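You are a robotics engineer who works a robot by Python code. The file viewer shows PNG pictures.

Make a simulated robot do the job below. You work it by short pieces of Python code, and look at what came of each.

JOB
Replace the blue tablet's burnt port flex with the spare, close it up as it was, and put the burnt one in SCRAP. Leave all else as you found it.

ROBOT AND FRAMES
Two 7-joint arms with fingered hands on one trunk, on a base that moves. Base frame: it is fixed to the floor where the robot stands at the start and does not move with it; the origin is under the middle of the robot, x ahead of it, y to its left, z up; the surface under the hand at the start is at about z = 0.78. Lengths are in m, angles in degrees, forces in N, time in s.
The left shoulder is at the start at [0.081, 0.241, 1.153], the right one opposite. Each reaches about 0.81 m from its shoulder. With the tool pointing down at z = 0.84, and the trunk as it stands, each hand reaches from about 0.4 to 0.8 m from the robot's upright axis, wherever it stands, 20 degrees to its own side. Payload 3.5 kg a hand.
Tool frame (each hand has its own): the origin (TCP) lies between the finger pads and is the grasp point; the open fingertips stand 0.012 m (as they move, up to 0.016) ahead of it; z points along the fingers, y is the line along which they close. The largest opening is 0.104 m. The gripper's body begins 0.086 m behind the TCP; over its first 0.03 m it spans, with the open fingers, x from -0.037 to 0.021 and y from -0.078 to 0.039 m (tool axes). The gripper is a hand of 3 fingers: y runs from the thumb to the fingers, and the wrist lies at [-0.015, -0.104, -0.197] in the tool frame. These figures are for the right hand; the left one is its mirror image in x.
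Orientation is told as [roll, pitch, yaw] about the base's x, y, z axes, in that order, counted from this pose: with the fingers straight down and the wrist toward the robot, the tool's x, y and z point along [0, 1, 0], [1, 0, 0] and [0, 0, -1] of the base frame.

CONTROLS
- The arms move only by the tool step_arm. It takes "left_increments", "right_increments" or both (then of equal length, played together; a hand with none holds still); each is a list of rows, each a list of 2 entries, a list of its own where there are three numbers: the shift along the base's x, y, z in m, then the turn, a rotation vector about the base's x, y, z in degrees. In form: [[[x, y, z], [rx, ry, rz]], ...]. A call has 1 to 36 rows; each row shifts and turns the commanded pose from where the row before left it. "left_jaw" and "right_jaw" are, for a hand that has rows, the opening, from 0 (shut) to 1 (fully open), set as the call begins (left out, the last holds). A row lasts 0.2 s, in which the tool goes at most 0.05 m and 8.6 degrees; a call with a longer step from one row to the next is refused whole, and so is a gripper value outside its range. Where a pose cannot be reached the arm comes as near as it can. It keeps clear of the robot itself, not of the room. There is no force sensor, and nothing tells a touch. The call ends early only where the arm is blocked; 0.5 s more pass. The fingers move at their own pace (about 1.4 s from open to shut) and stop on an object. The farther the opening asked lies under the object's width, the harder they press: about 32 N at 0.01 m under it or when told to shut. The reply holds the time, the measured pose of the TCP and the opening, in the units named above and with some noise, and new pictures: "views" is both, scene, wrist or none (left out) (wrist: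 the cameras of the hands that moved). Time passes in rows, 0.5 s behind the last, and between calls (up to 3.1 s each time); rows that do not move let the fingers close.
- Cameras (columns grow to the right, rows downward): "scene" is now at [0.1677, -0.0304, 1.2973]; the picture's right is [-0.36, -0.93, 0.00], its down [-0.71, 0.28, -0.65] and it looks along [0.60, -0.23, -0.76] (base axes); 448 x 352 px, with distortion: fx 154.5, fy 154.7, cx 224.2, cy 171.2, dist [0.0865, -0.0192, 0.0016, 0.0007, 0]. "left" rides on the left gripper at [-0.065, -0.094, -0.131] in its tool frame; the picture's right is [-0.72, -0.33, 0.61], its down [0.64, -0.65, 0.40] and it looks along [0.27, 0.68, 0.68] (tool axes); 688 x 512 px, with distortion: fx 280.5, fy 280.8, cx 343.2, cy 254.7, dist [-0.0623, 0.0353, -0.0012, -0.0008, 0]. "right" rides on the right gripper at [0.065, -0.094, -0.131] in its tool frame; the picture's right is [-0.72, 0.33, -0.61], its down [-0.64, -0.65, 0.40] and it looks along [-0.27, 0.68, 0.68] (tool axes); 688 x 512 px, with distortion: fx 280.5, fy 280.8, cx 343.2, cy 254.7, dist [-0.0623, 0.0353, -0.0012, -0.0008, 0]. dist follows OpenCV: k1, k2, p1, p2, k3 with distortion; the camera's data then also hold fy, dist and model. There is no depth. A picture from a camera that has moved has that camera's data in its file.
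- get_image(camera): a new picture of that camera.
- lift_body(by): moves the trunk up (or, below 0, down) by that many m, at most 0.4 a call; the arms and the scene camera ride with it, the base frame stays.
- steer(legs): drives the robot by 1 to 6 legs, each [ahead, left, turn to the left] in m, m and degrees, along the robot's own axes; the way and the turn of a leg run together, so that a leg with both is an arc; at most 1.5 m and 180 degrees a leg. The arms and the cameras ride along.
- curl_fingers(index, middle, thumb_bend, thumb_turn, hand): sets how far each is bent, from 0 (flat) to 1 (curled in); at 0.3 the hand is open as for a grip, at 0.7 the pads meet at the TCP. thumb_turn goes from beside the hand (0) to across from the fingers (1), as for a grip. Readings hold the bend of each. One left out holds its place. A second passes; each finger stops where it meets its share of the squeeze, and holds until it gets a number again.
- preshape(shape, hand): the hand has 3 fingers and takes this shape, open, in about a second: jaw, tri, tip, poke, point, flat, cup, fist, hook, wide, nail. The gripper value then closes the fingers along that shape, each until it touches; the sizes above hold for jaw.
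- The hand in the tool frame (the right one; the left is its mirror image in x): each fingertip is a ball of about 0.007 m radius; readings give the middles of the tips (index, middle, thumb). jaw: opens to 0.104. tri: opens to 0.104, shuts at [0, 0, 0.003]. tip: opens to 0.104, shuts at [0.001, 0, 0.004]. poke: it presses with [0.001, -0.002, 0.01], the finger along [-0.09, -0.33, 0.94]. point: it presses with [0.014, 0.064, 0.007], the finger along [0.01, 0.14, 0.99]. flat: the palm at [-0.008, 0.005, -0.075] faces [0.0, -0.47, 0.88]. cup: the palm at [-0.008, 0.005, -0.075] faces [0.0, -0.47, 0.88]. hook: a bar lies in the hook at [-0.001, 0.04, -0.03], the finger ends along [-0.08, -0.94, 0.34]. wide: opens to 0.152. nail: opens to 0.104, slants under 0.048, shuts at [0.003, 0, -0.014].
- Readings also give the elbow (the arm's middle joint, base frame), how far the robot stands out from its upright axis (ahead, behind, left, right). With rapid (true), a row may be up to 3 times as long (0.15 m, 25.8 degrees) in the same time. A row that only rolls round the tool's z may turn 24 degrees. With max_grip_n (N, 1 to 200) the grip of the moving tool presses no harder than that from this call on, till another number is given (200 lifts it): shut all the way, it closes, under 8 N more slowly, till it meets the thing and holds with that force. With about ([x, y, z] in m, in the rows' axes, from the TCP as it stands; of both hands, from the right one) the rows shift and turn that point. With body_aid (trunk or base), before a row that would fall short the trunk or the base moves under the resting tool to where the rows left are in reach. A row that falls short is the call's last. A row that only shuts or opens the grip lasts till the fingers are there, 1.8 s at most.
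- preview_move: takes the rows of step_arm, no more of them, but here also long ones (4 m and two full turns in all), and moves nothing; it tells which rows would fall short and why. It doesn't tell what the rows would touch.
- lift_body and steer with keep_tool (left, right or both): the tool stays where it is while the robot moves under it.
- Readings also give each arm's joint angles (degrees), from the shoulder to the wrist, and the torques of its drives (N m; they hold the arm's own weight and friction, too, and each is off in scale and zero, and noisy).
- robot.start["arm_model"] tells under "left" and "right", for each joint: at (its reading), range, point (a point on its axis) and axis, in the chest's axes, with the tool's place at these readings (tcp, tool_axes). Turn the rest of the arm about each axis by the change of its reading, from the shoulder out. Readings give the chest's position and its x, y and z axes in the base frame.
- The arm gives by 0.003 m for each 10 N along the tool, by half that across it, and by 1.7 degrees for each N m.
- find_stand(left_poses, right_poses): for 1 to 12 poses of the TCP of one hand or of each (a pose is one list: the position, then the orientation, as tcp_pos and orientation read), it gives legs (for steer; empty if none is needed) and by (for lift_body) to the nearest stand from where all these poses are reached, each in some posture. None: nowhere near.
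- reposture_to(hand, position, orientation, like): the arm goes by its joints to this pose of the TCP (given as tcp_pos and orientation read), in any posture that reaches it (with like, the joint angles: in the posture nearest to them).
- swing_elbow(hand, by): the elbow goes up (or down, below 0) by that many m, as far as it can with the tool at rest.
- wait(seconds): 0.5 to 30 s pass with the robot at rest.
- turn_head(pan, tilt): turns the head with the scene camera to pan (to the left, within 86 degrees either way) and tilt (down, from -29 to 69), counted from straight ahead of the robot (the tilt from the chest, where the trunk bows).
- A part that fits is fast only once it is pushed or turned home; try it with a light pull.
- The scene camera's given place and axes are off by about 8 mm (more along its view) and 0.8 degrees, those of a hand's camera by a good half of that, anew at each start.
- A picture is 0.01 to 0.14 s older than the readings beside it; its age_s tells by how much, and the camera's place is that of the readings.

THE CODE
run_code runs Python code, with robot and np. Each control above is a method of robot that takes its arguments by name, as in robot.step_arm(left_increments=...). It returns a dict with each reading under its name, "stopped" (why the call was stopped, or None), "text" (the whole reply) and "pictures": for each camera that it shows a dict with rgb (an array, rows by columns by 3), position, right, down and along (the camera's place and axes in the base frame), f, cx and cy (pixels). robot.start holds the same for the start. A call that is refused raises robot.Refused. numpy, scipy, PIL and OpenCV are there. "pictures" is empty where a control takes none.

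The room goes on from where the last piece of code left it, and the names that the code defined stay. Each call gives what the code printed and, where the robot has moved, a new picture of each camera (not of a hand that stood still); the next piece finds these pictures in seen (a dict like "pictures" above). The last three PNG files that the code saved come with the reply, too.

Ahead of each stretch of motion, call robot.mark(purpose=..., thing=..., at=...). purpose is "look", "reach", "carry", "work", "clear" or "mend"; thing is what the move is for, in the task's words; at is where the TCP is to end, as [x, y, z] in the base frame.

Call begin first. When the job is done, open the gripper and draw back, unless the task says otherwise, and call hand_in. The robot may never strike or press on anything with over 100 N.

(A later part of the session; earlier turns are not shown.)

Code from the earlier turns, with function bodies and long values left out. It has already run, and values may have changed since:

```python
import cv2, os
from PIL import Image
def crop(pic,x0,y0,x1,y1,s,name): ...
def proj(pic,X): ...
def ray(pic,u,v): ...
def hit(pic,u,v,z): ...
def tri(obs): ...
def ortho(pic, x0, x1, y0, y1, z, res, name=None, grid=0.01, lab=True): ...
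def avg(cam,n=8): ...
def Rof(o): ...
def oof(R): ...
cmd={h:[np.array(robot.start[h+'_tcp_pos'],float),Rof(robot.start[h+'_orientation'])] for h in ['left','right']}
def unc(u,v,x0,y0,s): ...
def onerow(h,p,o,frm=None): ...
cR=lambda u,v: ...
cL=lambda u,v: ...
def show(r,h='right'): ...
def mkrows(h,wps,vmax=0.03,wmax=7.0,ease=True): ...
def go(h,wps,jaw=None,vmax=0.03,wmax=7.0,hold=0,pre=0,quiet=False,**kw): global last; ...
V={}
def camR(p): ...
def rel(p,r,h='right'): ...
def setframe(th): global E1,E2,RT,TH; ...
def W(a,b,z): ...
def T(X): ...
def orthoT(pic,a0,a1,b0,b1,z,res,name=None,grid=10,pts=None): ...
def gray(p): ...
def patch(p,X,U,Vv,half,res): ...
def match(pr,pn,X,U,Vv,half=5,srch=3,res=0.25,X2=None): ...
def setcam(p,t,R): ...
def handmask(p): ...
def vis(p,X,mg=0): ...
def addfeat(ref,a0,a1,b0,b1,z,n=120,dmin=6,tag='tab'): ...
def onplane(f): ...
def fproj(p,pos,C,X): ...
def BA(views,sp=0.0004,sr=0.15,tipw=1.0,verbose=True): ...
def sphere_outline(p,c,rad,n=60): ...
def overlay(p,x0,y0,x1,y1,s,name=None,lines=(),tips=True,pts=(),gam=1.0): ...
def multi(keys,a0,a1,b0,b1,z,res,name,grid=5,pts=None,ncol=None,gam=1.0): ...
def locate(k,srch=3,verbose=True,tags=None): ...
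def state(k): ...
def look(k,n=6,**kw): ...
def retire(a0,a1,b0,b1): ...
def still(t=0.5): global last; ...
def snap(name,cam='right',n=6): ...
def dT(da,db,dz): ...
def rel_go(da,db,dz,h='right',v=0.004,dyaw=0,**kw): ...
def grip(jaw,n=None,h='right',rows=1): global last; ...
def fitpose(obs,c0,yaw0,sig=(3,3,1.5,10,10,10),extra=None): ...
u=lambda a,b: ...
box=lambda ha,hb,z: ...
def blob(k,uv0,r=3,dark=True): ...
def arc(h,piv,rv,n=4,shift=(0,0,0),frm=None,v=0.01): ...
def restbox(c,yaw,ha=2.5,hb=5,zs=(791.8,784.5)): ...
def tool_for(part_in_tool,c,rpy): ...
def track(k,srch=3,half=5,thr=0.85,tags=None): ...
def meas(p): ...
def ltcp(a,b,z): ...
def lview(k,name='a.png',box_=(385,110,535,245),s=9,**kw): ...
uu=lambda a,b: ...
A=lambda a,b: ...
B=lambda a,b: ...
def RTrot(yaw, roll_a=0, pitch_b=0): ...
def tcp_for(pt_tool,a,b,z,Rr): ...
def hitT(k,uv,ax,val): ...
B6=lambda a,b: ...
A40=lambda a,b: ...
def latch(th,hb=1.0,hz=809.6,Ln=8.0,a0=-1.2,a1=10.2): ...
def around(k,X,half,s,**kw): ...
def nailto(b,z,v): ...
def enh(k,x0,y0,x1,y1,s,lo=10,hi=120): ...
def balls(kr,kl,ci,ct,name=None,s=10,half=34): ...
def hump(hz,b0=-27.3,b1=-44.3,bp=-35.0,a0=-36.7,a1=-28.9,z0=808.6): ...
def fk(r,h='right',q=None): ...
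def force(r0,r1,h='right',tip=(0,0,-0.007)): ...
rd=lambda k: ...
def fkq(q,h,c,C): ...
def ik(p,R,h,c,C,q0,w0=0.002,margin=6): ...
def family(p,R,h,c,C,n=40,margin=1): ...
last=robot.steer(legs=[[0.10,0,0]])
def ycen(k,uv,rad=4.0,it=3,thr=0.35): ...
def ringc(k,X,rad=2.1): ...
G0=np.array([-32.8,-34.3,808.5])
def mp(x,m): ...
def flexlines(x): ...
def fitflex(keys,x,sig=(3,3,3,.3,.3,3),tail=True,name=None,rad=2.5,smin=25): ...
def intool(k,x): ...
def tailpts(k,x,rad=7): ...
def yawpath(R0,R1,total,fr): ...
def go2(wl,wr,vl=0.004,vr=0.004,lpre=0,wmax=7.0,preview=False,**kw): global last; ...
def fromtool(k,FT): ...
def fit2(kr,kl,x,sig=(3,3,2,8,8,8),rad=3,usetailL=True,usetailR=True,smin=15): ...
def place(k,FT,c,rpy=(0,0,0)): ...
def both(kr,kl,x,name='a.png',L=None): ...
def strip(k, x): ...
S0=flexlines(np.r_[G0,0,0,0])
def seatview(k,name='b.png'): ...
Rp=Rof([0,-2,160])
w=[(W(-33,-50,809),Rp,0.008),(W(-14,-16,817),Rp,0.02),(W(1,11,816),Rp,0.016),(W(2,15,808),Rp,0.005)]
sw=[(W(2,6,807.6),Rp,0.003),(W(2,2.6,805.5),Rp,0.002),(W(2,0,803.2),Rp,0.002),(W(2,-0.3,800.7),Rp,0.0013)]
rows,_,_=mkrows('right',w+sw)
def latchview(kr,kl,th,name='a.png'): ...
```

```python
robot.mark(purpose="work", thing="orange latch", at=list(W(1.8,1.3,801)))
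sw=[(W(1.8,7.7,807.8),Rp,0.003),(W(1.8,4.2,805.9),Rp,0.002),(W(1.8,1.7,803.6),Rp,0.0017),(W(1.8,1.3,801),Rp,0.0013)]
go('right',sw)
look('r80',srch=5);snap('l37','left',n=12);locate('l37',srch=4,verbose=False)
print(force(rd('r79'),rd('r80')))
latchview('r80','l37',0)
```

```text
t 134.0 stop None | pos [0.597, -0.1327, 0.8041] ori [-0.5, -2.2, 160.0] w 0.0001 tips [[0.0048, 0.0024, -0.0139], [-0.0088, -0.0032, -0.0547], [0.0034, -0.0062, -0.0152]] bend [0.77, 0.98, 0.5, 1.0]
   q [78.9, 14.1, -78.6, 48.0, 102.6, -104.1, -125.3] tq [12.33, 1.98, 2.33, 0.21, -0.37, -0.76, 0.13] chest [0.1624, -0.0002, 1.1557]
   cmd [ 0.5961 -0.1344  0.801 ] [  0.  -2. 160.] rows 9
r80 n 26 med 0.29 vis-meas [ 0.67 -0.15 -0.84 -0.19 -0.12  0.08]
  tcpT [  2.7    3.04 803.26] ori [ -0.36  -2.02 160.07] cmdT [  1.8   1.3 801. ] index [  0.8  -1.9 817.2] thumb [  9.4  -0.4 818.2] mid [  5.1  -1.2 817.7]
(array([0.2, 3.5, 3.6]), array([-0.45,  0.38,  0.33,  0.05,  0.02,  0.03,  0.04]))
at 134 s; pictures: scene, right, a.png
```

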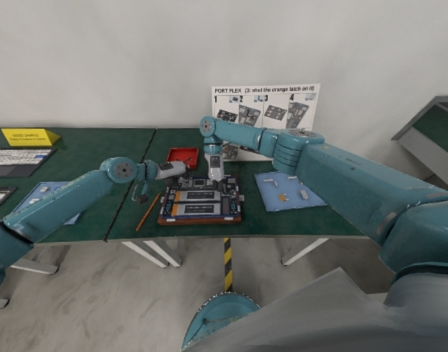

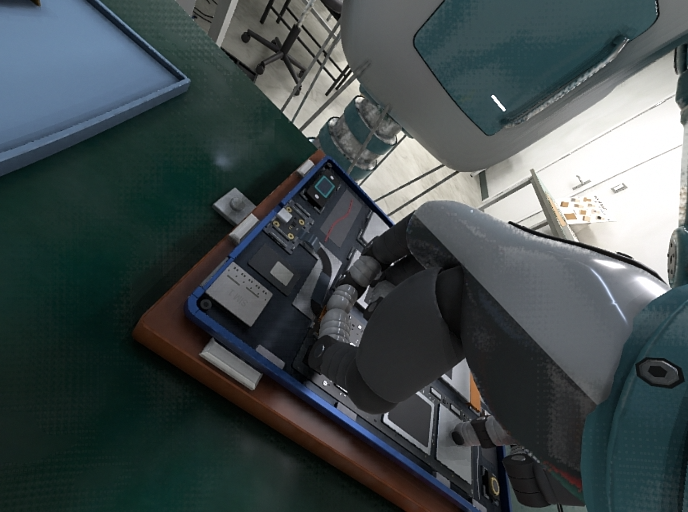

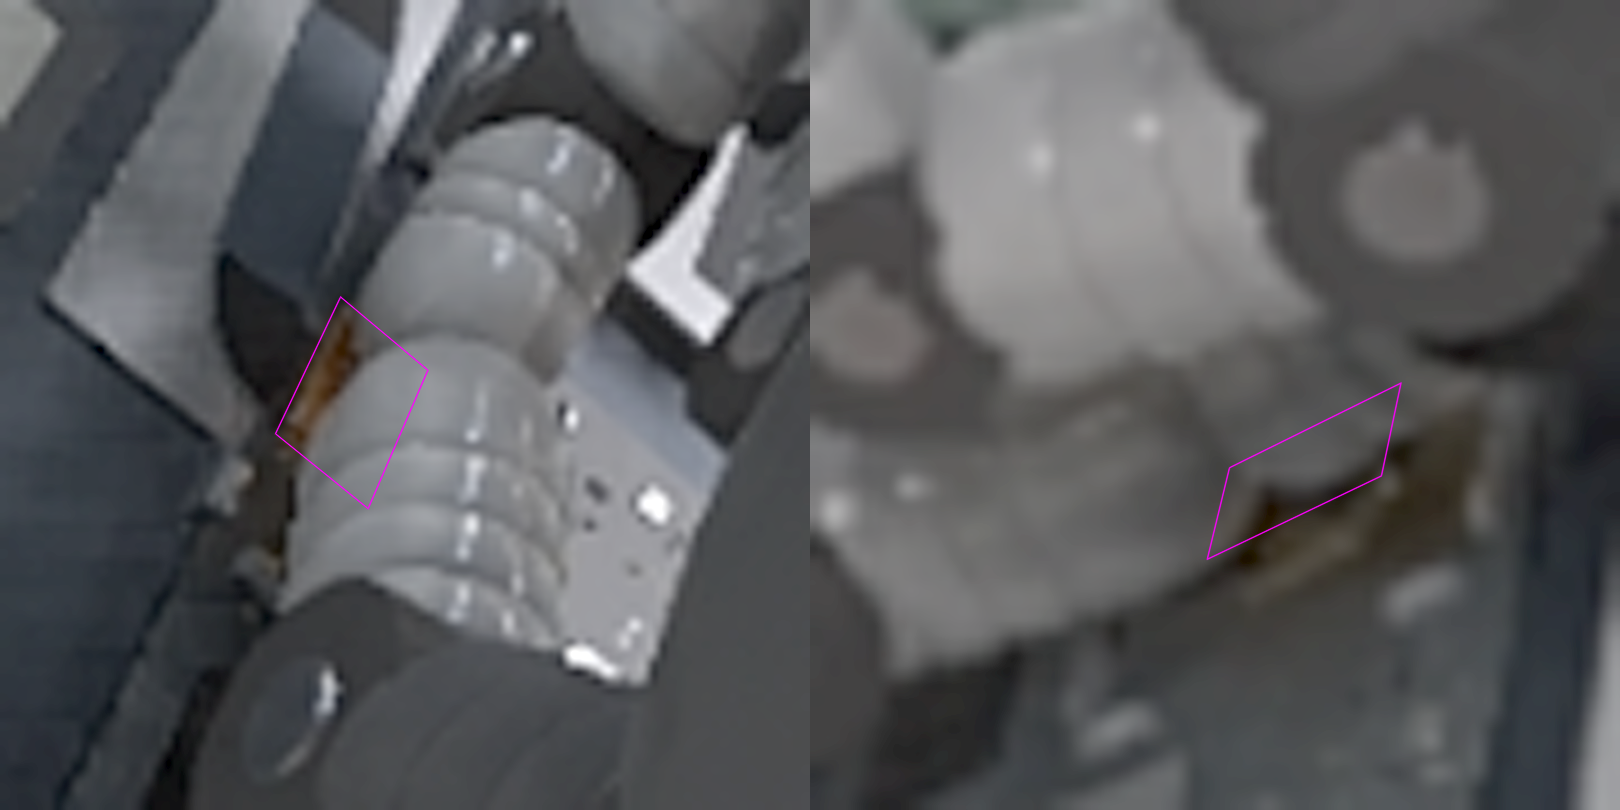

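```python
robot.mark(purpose="work", thing="orange latch", at=list(W(1.8,-0.5,800)))
go('right',[(W(1.8,0.9,803.9),Rp,0.003),(W(1.8,-0.5,803.9),Rp,0.0015),(W(1.8,-0.5,800),Rp,0.002)])
look('r81',srch=5);print(force(rd('r79'),rd('r81')))
robot.mark(purpose="clear", thing="orange latch", at=list(W(0,-6,826)))
go('right',[(W(1.8,-0.5,808),Rp,0.008),(W(0,-6,826),Rof([0,-2,148]),0.01)])
look('r82',srch=5);snap('l38','left',n=12);locate('l38',srch=4,verbose=False)
ims=[around(k,W(4.5,-3,811),15,16,gam=0.55,lines=[latch(0)]) for k in ['l4','l5','l6','l38']]
Image.fromarray(np.vstack([np.hstack(ims[:2]),np.hstack(ims[2:])])).save('a.png')
around('r82',W(-15,-25,810),70,7,gam=0.65,lines=[latch(0)]+S0,name='b.png')
```

```text
t 135.2 stop None | pos [0.5967, -0.1325, 0.8037] ori [-0.6, -2.1, 160.1] w 0.0001 tips [[0.0048, 0.0024, -0.0139], [-0.0082, -0.003, -0.057], [0.0026, -0.0067, -0.0157]] bend [0.77, 0.99, 0.5, 1.0]
   q [78.7, 14.4, -78.4, 48.5, 102.5, -103.9, -125.3] tq [10.43, 4.47, 0.89, -0.25, -0.94, -1.89, 0.36] chest [0.1622, 0.0012, 1.1554]
   cmd [ 0.5955 -0.1361  0.8   ] [  0.  -2. 160.] rows 4
r81 n 26 med 0.36 vis-meas [ 0.75 -0.21 -0.76 -0.14 -0.13  0.01]
  tcpT [  2.43   3.06 802.94] ori [ -0.51  -1.93 160.11] cmdT [  1.8  -0.5 800. ] index [  0.5  -1.9 816.9] thumb [  9.7   0.3 818.4] mid [  5.1  -0.8 817.6]
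(array([2.1, 9.5, 4.7]), array([-0.59,  0.65,  0.41,  0.3 ,  0.02,  0.06,  0.07]))
t 136.3 stop None | pos [0.5914, -0.1413, 0.8272] ori [-0.4, -1.9, 148.0] w 0.0001 tips [[0.0047, 0.0031, -0.0136], [-0.0082, -0.003, -0.057], [0.0029, -0.0068, -0.0149]] bend [0.76, 0.99, 0.5, 1.0]
   q [78.9, 22.5, -76.8, 60.3, 107.2, -98.9, -110.6] tq [13.61, 0.57, 4.63, 1.0, 0.54, -0.4, 0.02] chest [0.1617, -0.0007, 1.1571]
   cmd [ 0.5919 -0.1406  0.826 ] [  0.  -2. 148.] rows 3
r82 n 25 med 0.16 vis-meas [ 0.07  0.01 -0.89 -0.15  0.07  0.25]
  tcpT [ -0.22  -6.8  826.31] ori [ -0.24  -1.89 148.24] cmdT [  0.  -6. 826.] index [ -3.8 -10.9 840. ] thumb [  6.3 -11.2 841. ] mid [  1.3 -11.1 840.5]
at 136 s; pictures: scene, right, a.png, b.png
```

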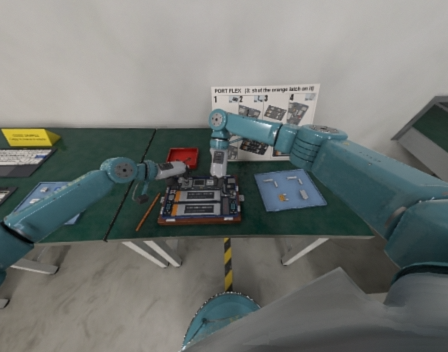

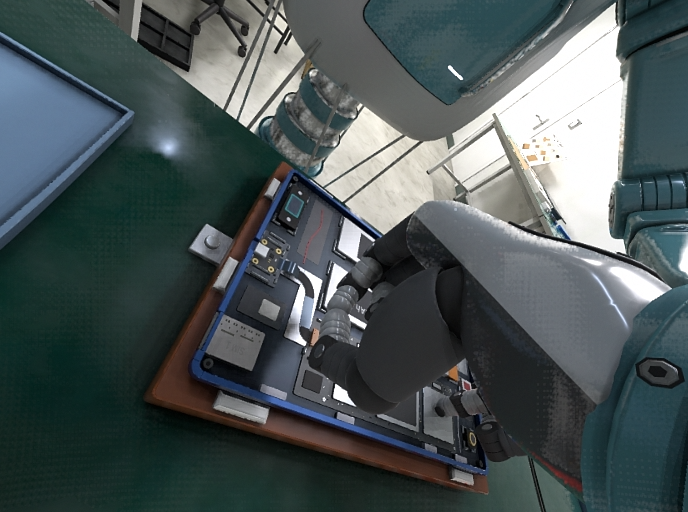

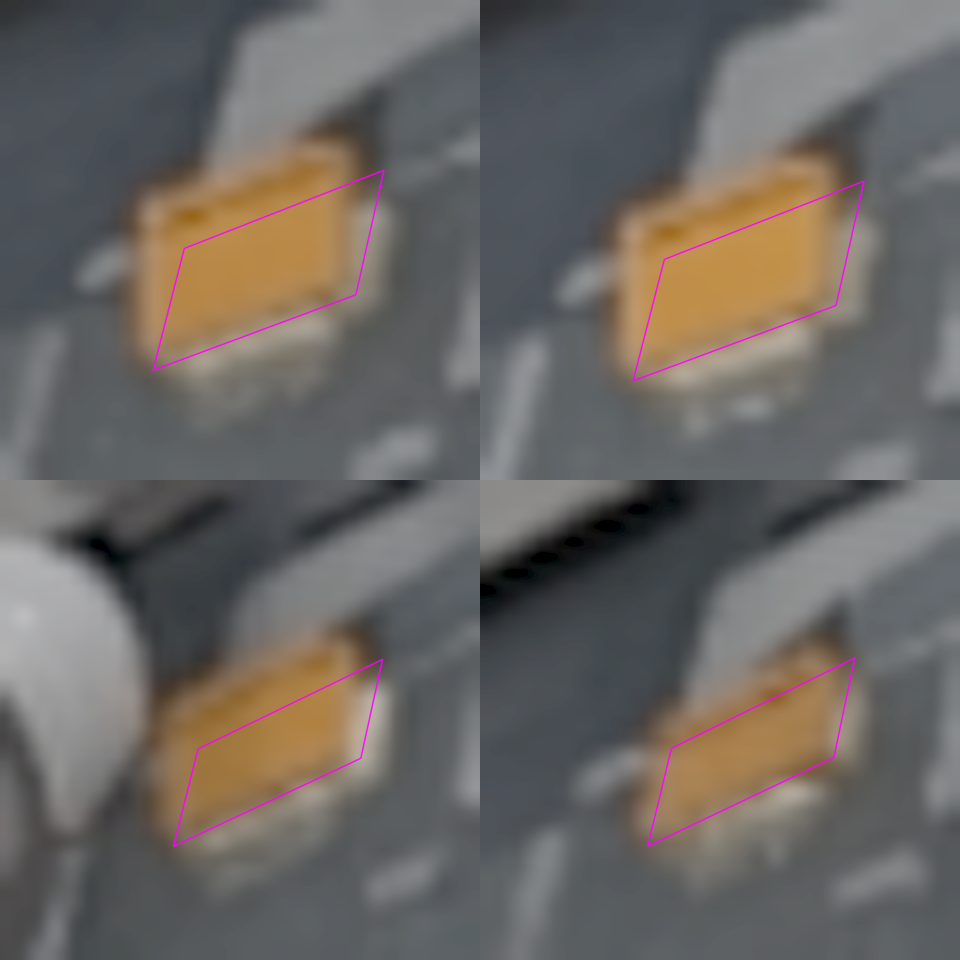

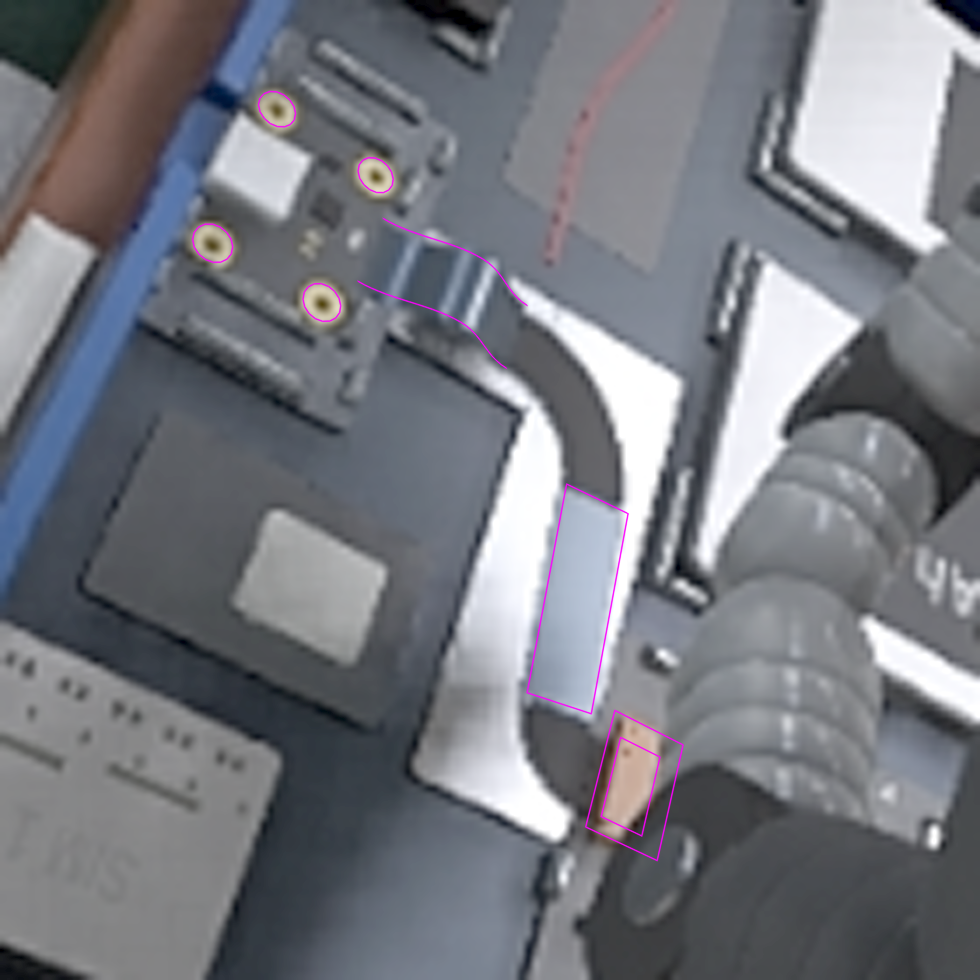

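```python
ks=[k for k in V if k[0] in 'rl' and 'tcp' in V[k]]
print([(k,V[k]['read']['time']) for k in ks if V[k]['read']['time']<76])
sel=[]
for k in ks:
    if V[k]['read']['time']<76:
        uv=proj(V[k],W(4.5,-3,811))[0];dist=np.linalg.norm(V[k]['position']-W(4.5,-3,811))
        if 20<uv[0]<668 and 20<uv[1]<492 and dist<0.33:
            c=V[k]['rgb'][int(uv[1]),int(uv[0])].astype(int)
            if c[0]>c[2]+40: sel.append(k)
print(sel)
sel=sel[:12]
ims=[]
for k in sel:
    im=around(k,W(4.5,-3,811),16,12,gam=0.6,lines=[latch(0)]);cv2.putText(im,k,(5,20),cv2.FONT_HERSHEY_SIMPLEX,0.7,(255,255,0),2);ims.append(im)
while len(ims)%4: ims.append(ims[0]*0)
Image.fromarray(np.vstack([np.hstack(ims[i:i+4]) for i in range(0,len(ims),4)])).save('a.png')
```

```text
[('l0', 0.0), ('r0', 0.0), ('r1', 2.4), ('r2', 4.1), ('r2b', 4.6), ('r3', 5.8), ('r3b', 6.3), ('r4', 7.4), ('r5', 7.9), ('r6', 9.0), ('r7', 10.1), ('r8', 12.9), ('r9', 14.4), ('r10', 14.7), ('r11', 16.0), ('r12', 17.5), ('r13', 17.9), ('r14', 18.8), ('r15', 19.8), ('r16', 21.6), ('r17', 22.9), ('r18', 24.3), ('r19', 26.6), ('r20', 27.5), ('r21', 28.4), ('r22', 29.3), ('r23', 30.1), ('r24', 34.5), ('r25', 35.6), ('r26', 37.3), ('r27', 38.8), ('r28', 39.9), ('r29', 41.2), ('r30', 41.8), ('r31', 47.0), ('r32', 50.1), ('r33', 55.4), ('l1', 55.4), ('r34', 56.7), ('l2', 56.7), ('r35', 58.0), ('l3', 58.0), ('r36', 59.1), ('l4', 59.1), ('r37', 62.1), ('l5', 62.1), ('r38', 63.4), ('r39', 64.7), ('r40', 70.4), ('l6', 70.4), ('r41', 72.1), ('l7', 72.1), ('r42', 73.8), ('l8', 73.8), ('r43', 74.5), ('l9', 74.5)]
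['r2', 'r2b', 'r4', 'r5', 'r20', 'r24', 'r25', 'r26', 'r27', 'r28', 'r29', 'r30', 'r31', 'r32', 'r33', 'l1', 'r34', 'l2', 'r35', 'l3', 'r36', 'l4', 'l5', 'r40', 'l6', 'l7', 'l8', 'l9']
at 136 s; pictures: a.png
```

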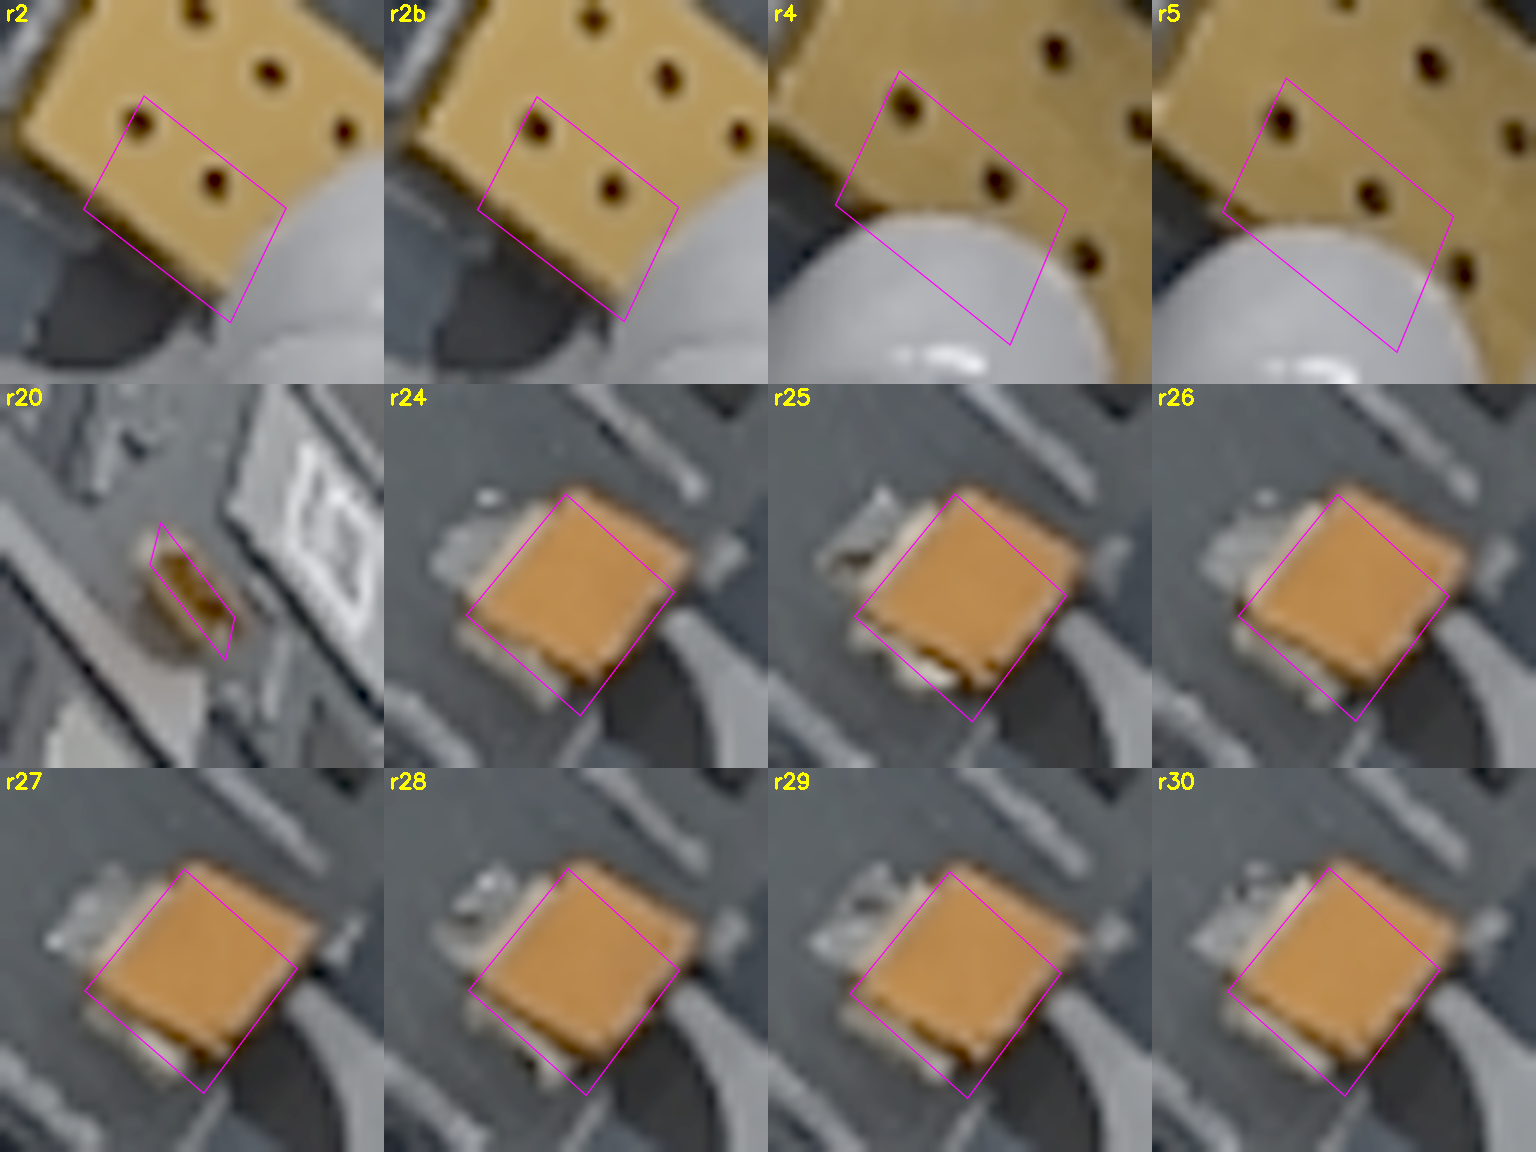

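```python
multi(['r39','r60','r61','r63'],-55,-5,-340,-295,795.8,0.08,'a.png',grid=5,ncol=2,gam=0.8)
for k in ['r24','r25','r26','r27','r28','r33','r34','r35','r36','r37','r38','r39']:
    print(k,V[k]['read']['right_gripper_width'],end='');state(k)
multi(['r24','r25','r33','r34'],-56,-10,-70,-34,812,0.08,'b.png',grid=5,ncol=4,gam=0.8)
```

```text
r24 0.0299  tcpT [-32.36 -53.37 812.46] ori [  0.09   0.04 -19.89] cmdT [-32.6 -54.  812. ] index [-12.6 -51.3 826.3] thumb [-53.9 -51.5 828.8] mid [-33.3 -51.4 827.5]
r25 0.0306  tcpT [-31.06 -53.31 804.19] ori [  0.08  -0.03 -19.91] cmdT [-31.4 -54.  803.2] index [ -8.2 -51.3 817.2] thumb [-54.1 -51.4 819. ] mid [-31.1 -51.3 818.1]
r26 0.0264  tcpT [-32.49 -53.59 803.65] ori [  0.08   0.01 -20.07] cmdT [-32.3 -54.  803.4] index [-12.6 -51.4 817.4] thumb [-54.1 -52.  818.6] mid [-33.3 -51.7 818. ]
r27 0.0261  tcpT [-32.44 -53.43 803.83] ori [  1.49   0.03 -20.01] cmdT [-32.3 -54.  810.4] index [-12.5 -51.6 817.7] thumb [-54.  -52.2 818.8] mid [-33.3 -51.9 818.2]
r28 0.0261  tcpT [-32.4  -53.56 803.74] ori [  0.1    0.02 -20.07] cmdT [-32.3 -54.  803.4] index [-12.5 -51.4 817.5] thumb [-54.  -52.  818.6] mid [-33.2 -51.7 818.1]
r33 0.0329  tcpT [-31.75 -53.82 804.45] ori [  0.08   1.02 -19.88] cmdT [-32.3 -54.  804.6] index [ -8.4 -50.9 818.4] thumb [-55.4 -51.9 819.6] mid [-31.9 -51.4 819. ]
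r34 0.0329  tcpT [-32.06 -53.71 803.97] ori [  0.11   0.15 -19.89] cmdT [-32.3 -53.8 803.5] index [ -8.9 -50.8 818.3] thumb [-55.9 -51.8 818.7] mid [-32.4 -51.3 818.5]
r35 0.0255  tcpT [-32.1  -53.74 804.29] ori [  0.12   0.12 -19.9 ] cmdT [-32.3 -53.8 803.5] index [-12.  -52.  816.8] thumb [-53.6 -51.6 818. ] mid [-32.8 -51.8 817.4]
r36 0.0254  tcpT [-32.27 -54.17 808.32] ori [  0.09   0.16 -19.89] cmdT [-32.3 -53.8 808.5] index [-12.1 -52.5 820.9] thumb [-54.7 -51.8 822. ] mid [-33.4 -52.1 821.4]
r37 0.0247  tcpT [ -28.81 -321.12  797.1 ] ori [ -0.4   0.2 -13. ] cmdT [ -29.  -320.3  796. ] index [  -9.  -316.9  809.6] thumb [ -51.2 -322.   810.8] mid [ -30.1 -319.4  810.2]
r38 0.0247  tcpT [ -28.63 -319.56  788.4 ] ori [ -0.4   0.2 -13. ] cmdT [ -29.  -319.7  786.7] index [  -8.9 -315.3  800.9] thumb [ -51.  -320.4  802.1] mid [ -29.9 -317.9  801.5]
r39 0.0348  tcpT [ -28.09 -319.58  787.6 ] ori [ -0.4   0.2 -13. ] cmdT [ -29.  -319.7  786.7] index [  -4.6 -314.1  800.4] thumb [ -54.3 -320.4  802. ] mid [ -29.5 -317.2  801.2]
at 136 s; pictures: a.png, b.png
```

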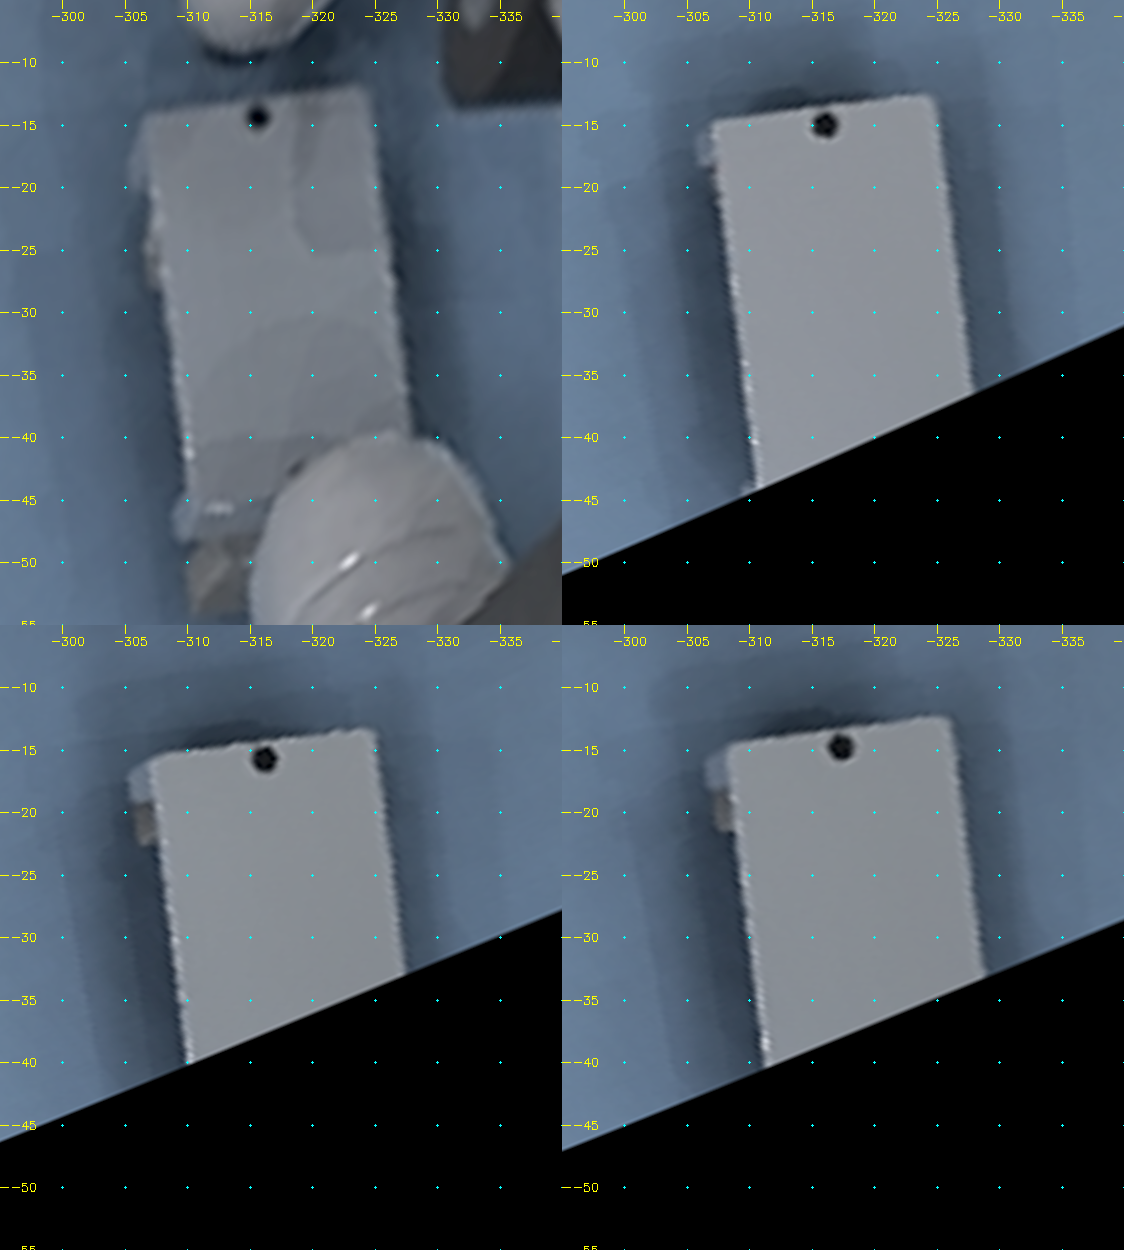

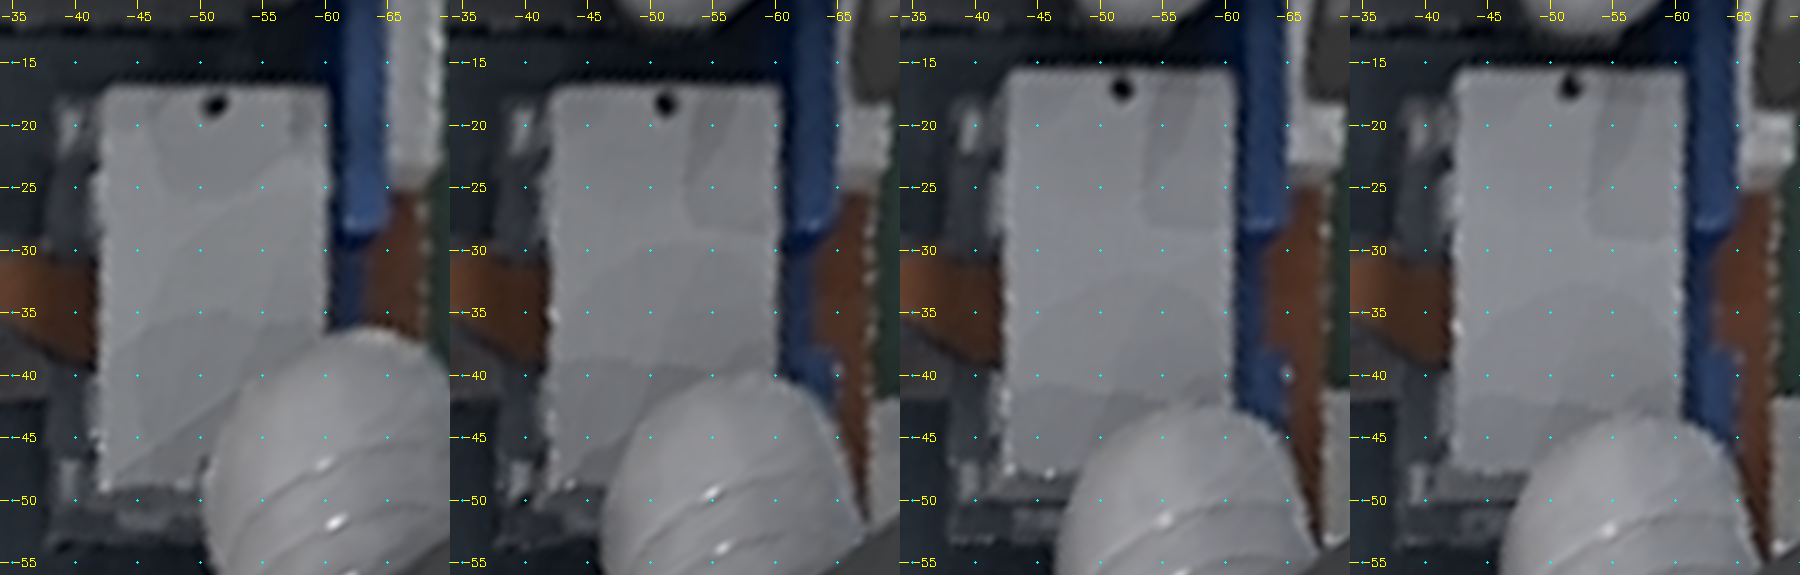

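```python
Rb=Rof([0,0,-12.8])
fr=[0.08,0.3,0.55,0.8,0.97,1.0]
Rl=yawpath(cmd['right'][1],Rb,-160.8,fr)
pp=[W(-4,-25,845),W(-12,-100,858),W(-20,-190,856),W(-27,-280,835),W(-28.5,-318,808),W(-28.6,-320.2,797)]
w=[(p,R,v) for p,R,v in zip(pp,Rl,[0.03,0.03,0.03,0.03,0.02,0.007])]
rows,_,_=mkrows('right',w+[(W(-28.6,-320.2,787),Rb)],wmax=7.9);pv=robot.preview_move(right_increments=rows)['text'];print(pv,len(rows))
if pv.startswith('every row'):
    robot.mark(purpose="reach", thing="silver bracket", at=list(W(-28.6,-320.2,787.6)))
    go('right',w,jaw=0.32,wmax=7.9)
    snap('r83');setcam(V['r83'],*meas(V['r83']));state('r83')
    multi(['r83','r37'],-55,-5,-340,-295,795.8,0.08,'a.png',grid=5,ncol=2,gam=0.8)
```

```text
every row is in reach
right fingertips at the last pose, as now bent (base frame): [[0.461, -0.424, 0.801], [0.453, -0.434, 0.844], [0.451, -0.422, 0.802]] 22
t 141.0 stop None | pos [0.4581, -0.4275, 0.7976] ori [-0.1, -0.3, -12.5] w 0.0331 tips [[0.0019, 0.0227, -0.0136], [-0.0083, -0.0046, -0.047], [0.0019, -0.0247, -0.0139]] bend [0.7, 0.93, 0.5, 1.0]
   q [66.5, 99.1, -98.5, 131.2, 17.4, -41.6, 83.8] tq [2.6, 6.29, 4.45, 1.0, -0.26, 0.11, 0.02] chest [0.1628, -0.0002, 1.156]
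   cmd [ 0.4576 -0.4261  0.797 ] [  0.    0.  -12.8] rows 22
  tcpT [ -27.66 -321.34  797.6 ] ori [ -0.1  -0.3 -12.5] cmdT [ -28.6 -320.2  797. ] index [  -5.5 -316.5  811.3] thumb [ -52.5 -322.7  811.4] mid [ -29.  -319.6  811.3]
at 141 s; pictures: scene, right, a.png
```

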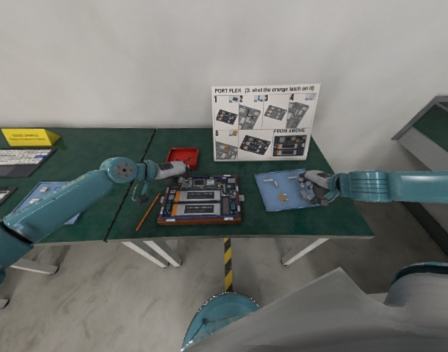

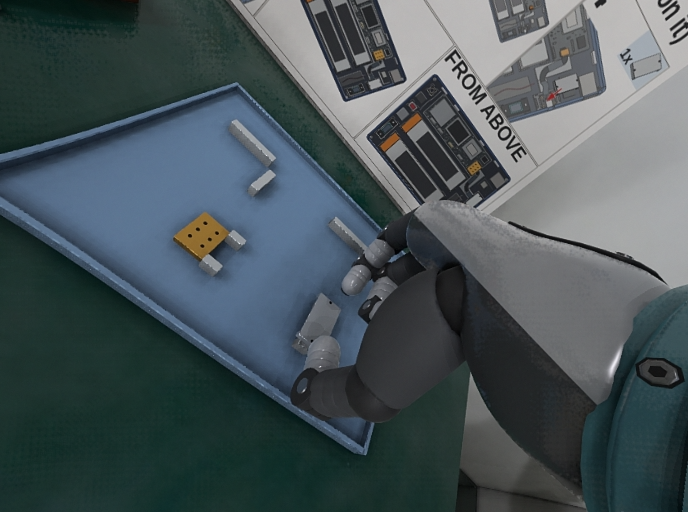

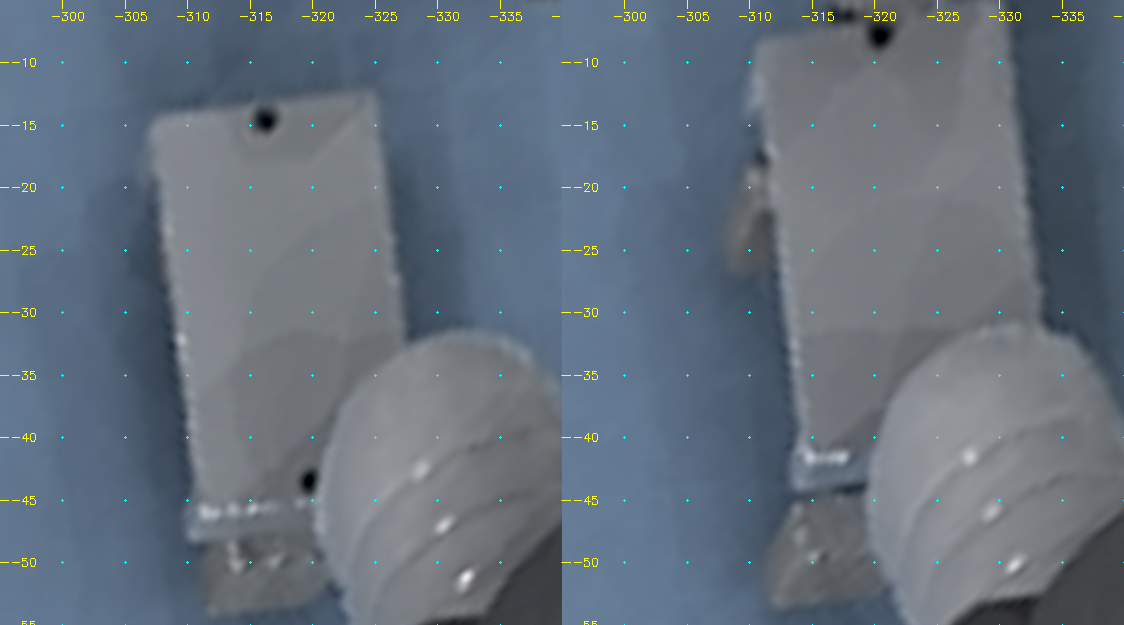

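```python
rel_go(-0.25,1.05,-10.1,v=0.0035,dyaw=-0.6)
grip(0.0,7)
snap('r84');setcam(V['r84'],*meas(V['r84']));state('r84')
if 0.023<last['right_gripper_width']<0.029:
    robot.mark(purpose="carry", thing="silver bracket", at=list(W(-32.1,-53.7,804)))
    rel_go(0,0,10,v=0.005)
    snap('r85');setcam(V['r85'],*meas(V['r85']));state('r85')
    ims=[overlay(V[k],295,265,375,365,6,None,tips=False,gam=0.7) for k in ['r35','r37','r84','r85']]
    Image.fromarray(np.hstack(ims)).save('a.png')
```

```text
t 141.8 stop None | pos [0.4588, -0.4275, 0.7869] ori [-0.2, -0.1, -12.9] w 0.0331 tips [[0.0019, 0.0227, -0.0136], [-0.0083, -0.0046, -0.047], [0.0019, -0.0247, -0.0139]] bend [0.7, 0.93, 0.5, 1.0]
   q [65.9, 97.4, -99.9, 130.1, 14.4, -42.0, 86.9] tq [2.92, 6.51, 4.06, 1.19, -0.36, 0.08, 0.07] chest [0.1629, -0.0002, 1.1559]
   cmd [ 0.4577 -0.425   0.7869] [  0.    0.  -13.4] rows 3
t 142.9 stop None | pos [0.4581, -0.426, 0.7872] ori [-0.2, -0.2, -12.9] w 0.0264 tips [[0.002, 0.0206, -0.0137], [-0.0079, -0.0029, -0.0515], [0.0021, -0.0216, -0.0156]] bend [0.71, 0.96, 0.5, 1.0]
   q [65.9, 97.5, -99.8, 130.1, 14.4, -42.0, 86.8] tq [3.08, 6.99, 3.88, 1.46, -0.26, 0.09, 0.03] chest [0.1627, -0.0001, 1.156]
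  tcpT [ -28.18 -319.93  787.2 ] ori [ -0.2  -0.2 -12.9] cmdT [ -28.85 -319.15  786.9 ] index [  -8.  -315.4  801. ] thumb [ -49.9 -320.5  802.7] mid [ -29.  -317.9  801.8]
t 143.8 stop None | pos [0.4581, -0.4261, 0.7973] ori [-0.2, -0.1, -12.9] w 0.0257 tips [[0.002, 0.0206, -0.0137], [-0.0082, -0.0028, -0.0571], [0.0021, -0.0216, -0.0156]] bend [0.71, 1.0, 0.5, 1.0]
   q [66.2, 98.8, -98.3, 131.5, 17.0, -42.4, 84.7] tq [3.39, 7.06, 4.21, 1.37, -0.3, 0.03, 0.02] chest [0.1628, -0.0001, 1.156]
   cmd [ 0.4577 -0.425   0.7969] [  0.    0.  -13.4] rows 2
  tcpT [ -28.14 -320.03  797.3 ] ori [ -0.2  -0.1 -12.9] cmdT [ -28.85 -319.15  796.9 ] index [  -8.  -315.4  811. ] thumb [ -49.9 -320.6  812.9] mid [ -28.9 -318.   811.9]
at 144 s; pictures: scene, right, a.png
```

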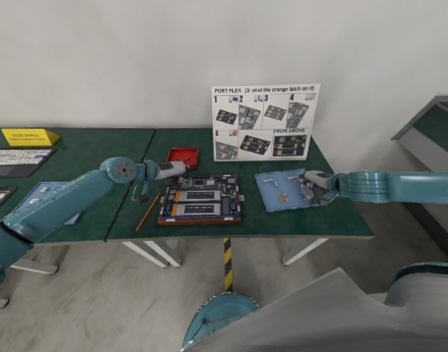

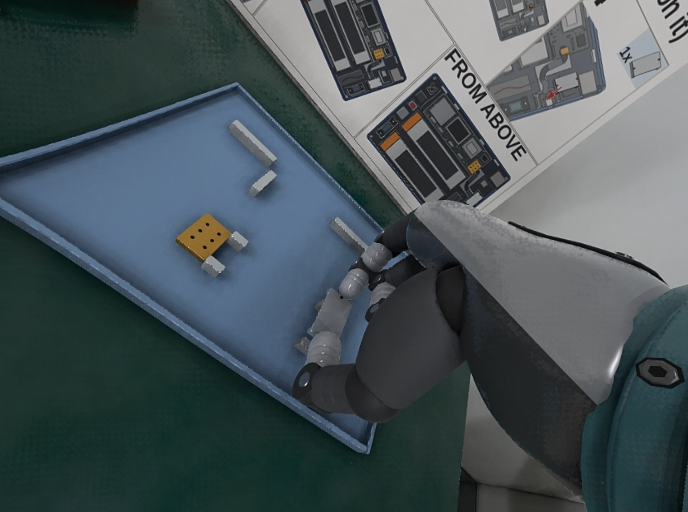

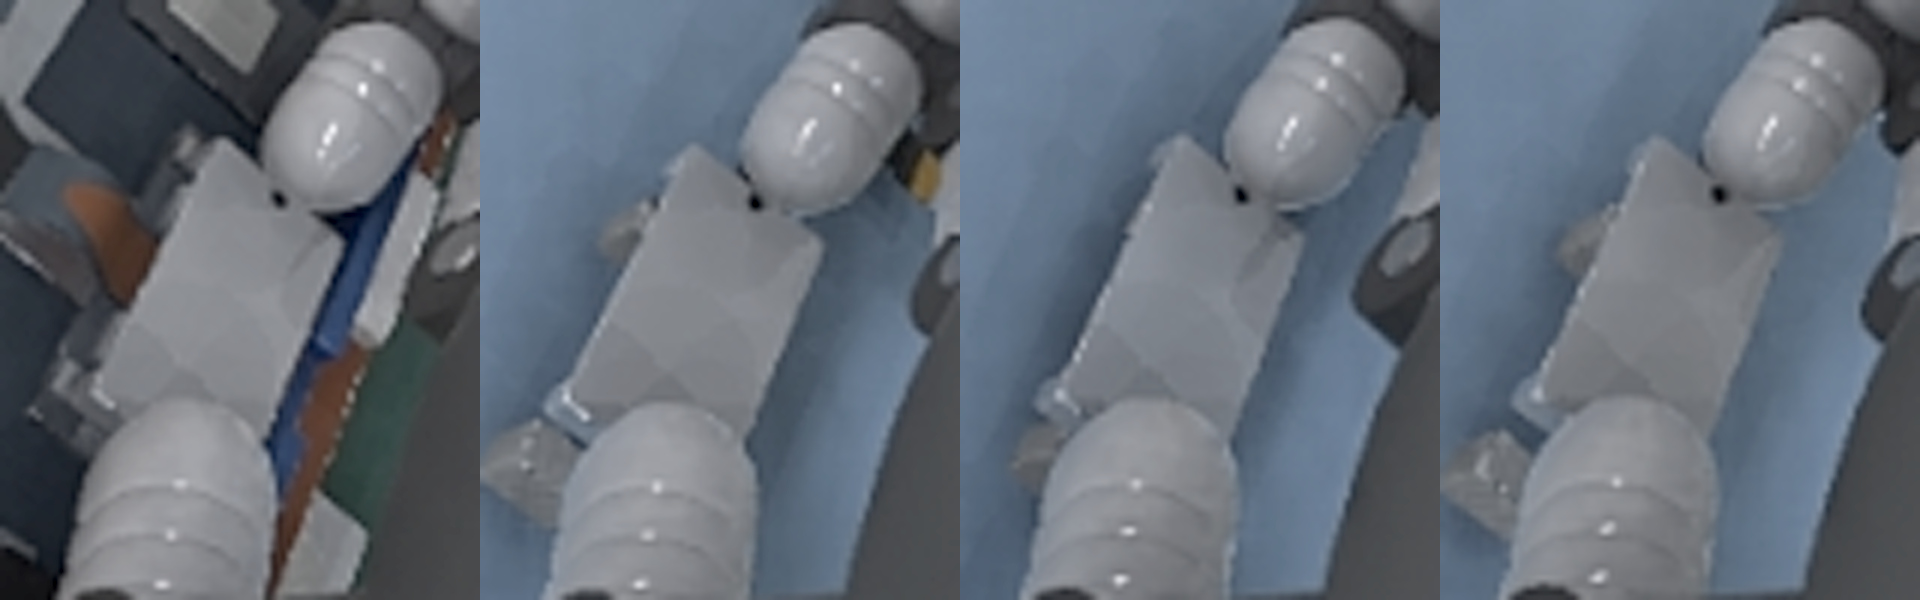

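```python
Rq=Rof([0,0,-20.3])
w=[(W(-29,-305,825),Rof([0,0,-14]),0.025),(W(-31,-180,842),Rof([0,0,-17]),0.04),(W(-32.5,-75,832),Rq,0.035),(W(-32.8,-53.5,812),Rq,0.012)]
rows,_,_=mkrows('right',w+[(W(-32.8,-53.5,798),Rq)]);pv=robot.preview_move(right_increments=rows)['text'];print(pv,len(rows))
if pv.startswith('every row'):
    robot.mark(purpose="carry", thing="silver bracket", at=list(W(-32.5,-53.5,804)))
    go('right',w)
    look('r86',srch=5);snap('l39','left',n=12);locate('l39',srch=4,verbose=False)
    def brk(x):
        th=np.linspace(0,2*np.pi,13)
        L=[mp(x,box(16,9.1,0)),mp(x,[(-16,9.1,0),(-16,9.1,-4.4),(-16,-9.1,-4.4)]),mp(x,[(16,9.1,0),(16,9.1,-4.4)])]
        return L+[mp(x,np.c_[s*14.5+np.cos(th),np.sin(th),0*th]) for s in (1,-1)]
    B0=np.array([-32.9,-51.25,812.0,0,0,0])
    t_=T(V['r86']['tcp'][0]);xb0=np.r_[t_+[-0.6,2.3,8.2],0,0,0]
    def bview(kr,kl,x,name='a.png',L=None):
        L=brk(x) if L is None else L
        a=overlay(V[kr],295,265,375,365,9,None,lines=L,tips=False,gam=0.7)
        b=overlay(V[kl],425,90,505,150,15,None,lines=L,tips=False,gam=0.55)
        Image.fromarray(np.hstack([a,b])).save(name)
    bview('r86','l39',xb0)
    ims=[around(k,W(4.5,-3,811),16,12,gam=0.6,lines=[latch(0)]) for k in ['r24','r86']]
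    Image.fromarray(np.hstack(ims)).save('b.png')
```

```text
every row is in reach
right fingertips at the last pose, as now bent (base frame): [[0.564, -0.18, 0.812], [0.539, -0.181, 0.856], [0.525, -0.165, 0.813]] 11
t 146.2 stop None | pos [0.5448, -0.1741, 0.8113] ori [-0.2, -0.1, -20.0] w 0.0256 tips [[0.0025, 0.0197, -0.013], [-0.0077, -0.002, -0.0595], [0.0021, -0.0216, -0.0156]] bend [0.71, 1.0, 0.5, 1.0]
   q [71.8, 43.1, -91.3, 127.2, 25.5, -96.4, 104.3] tq [9.29, 2.25, 4.52, 2.11, -0.62, -0.07, 0.08] chest [0.1605, 0.0001, 1.1565]
   cmd [ 0.5449 -0.1741  0.812 ] [  0.    0.  -20.3] rows 10
r86 n 142 med 0.1 vis-meas [ 0.19 -0.2  -0.32 -0.06 -0.01  0.08]
  tcpT [-32.67 -53.77 810.98] ori [ -0.25  -0.13 -19.92] cmdT [-32.8 -53.5 812. ] index [-13.  -51.2 824. ] thumb [-54.3 -51.6 826.5] mid [-33.7 -51.4 825.3]
at 146 s; pictures: scene, right, a.png, b.png
```

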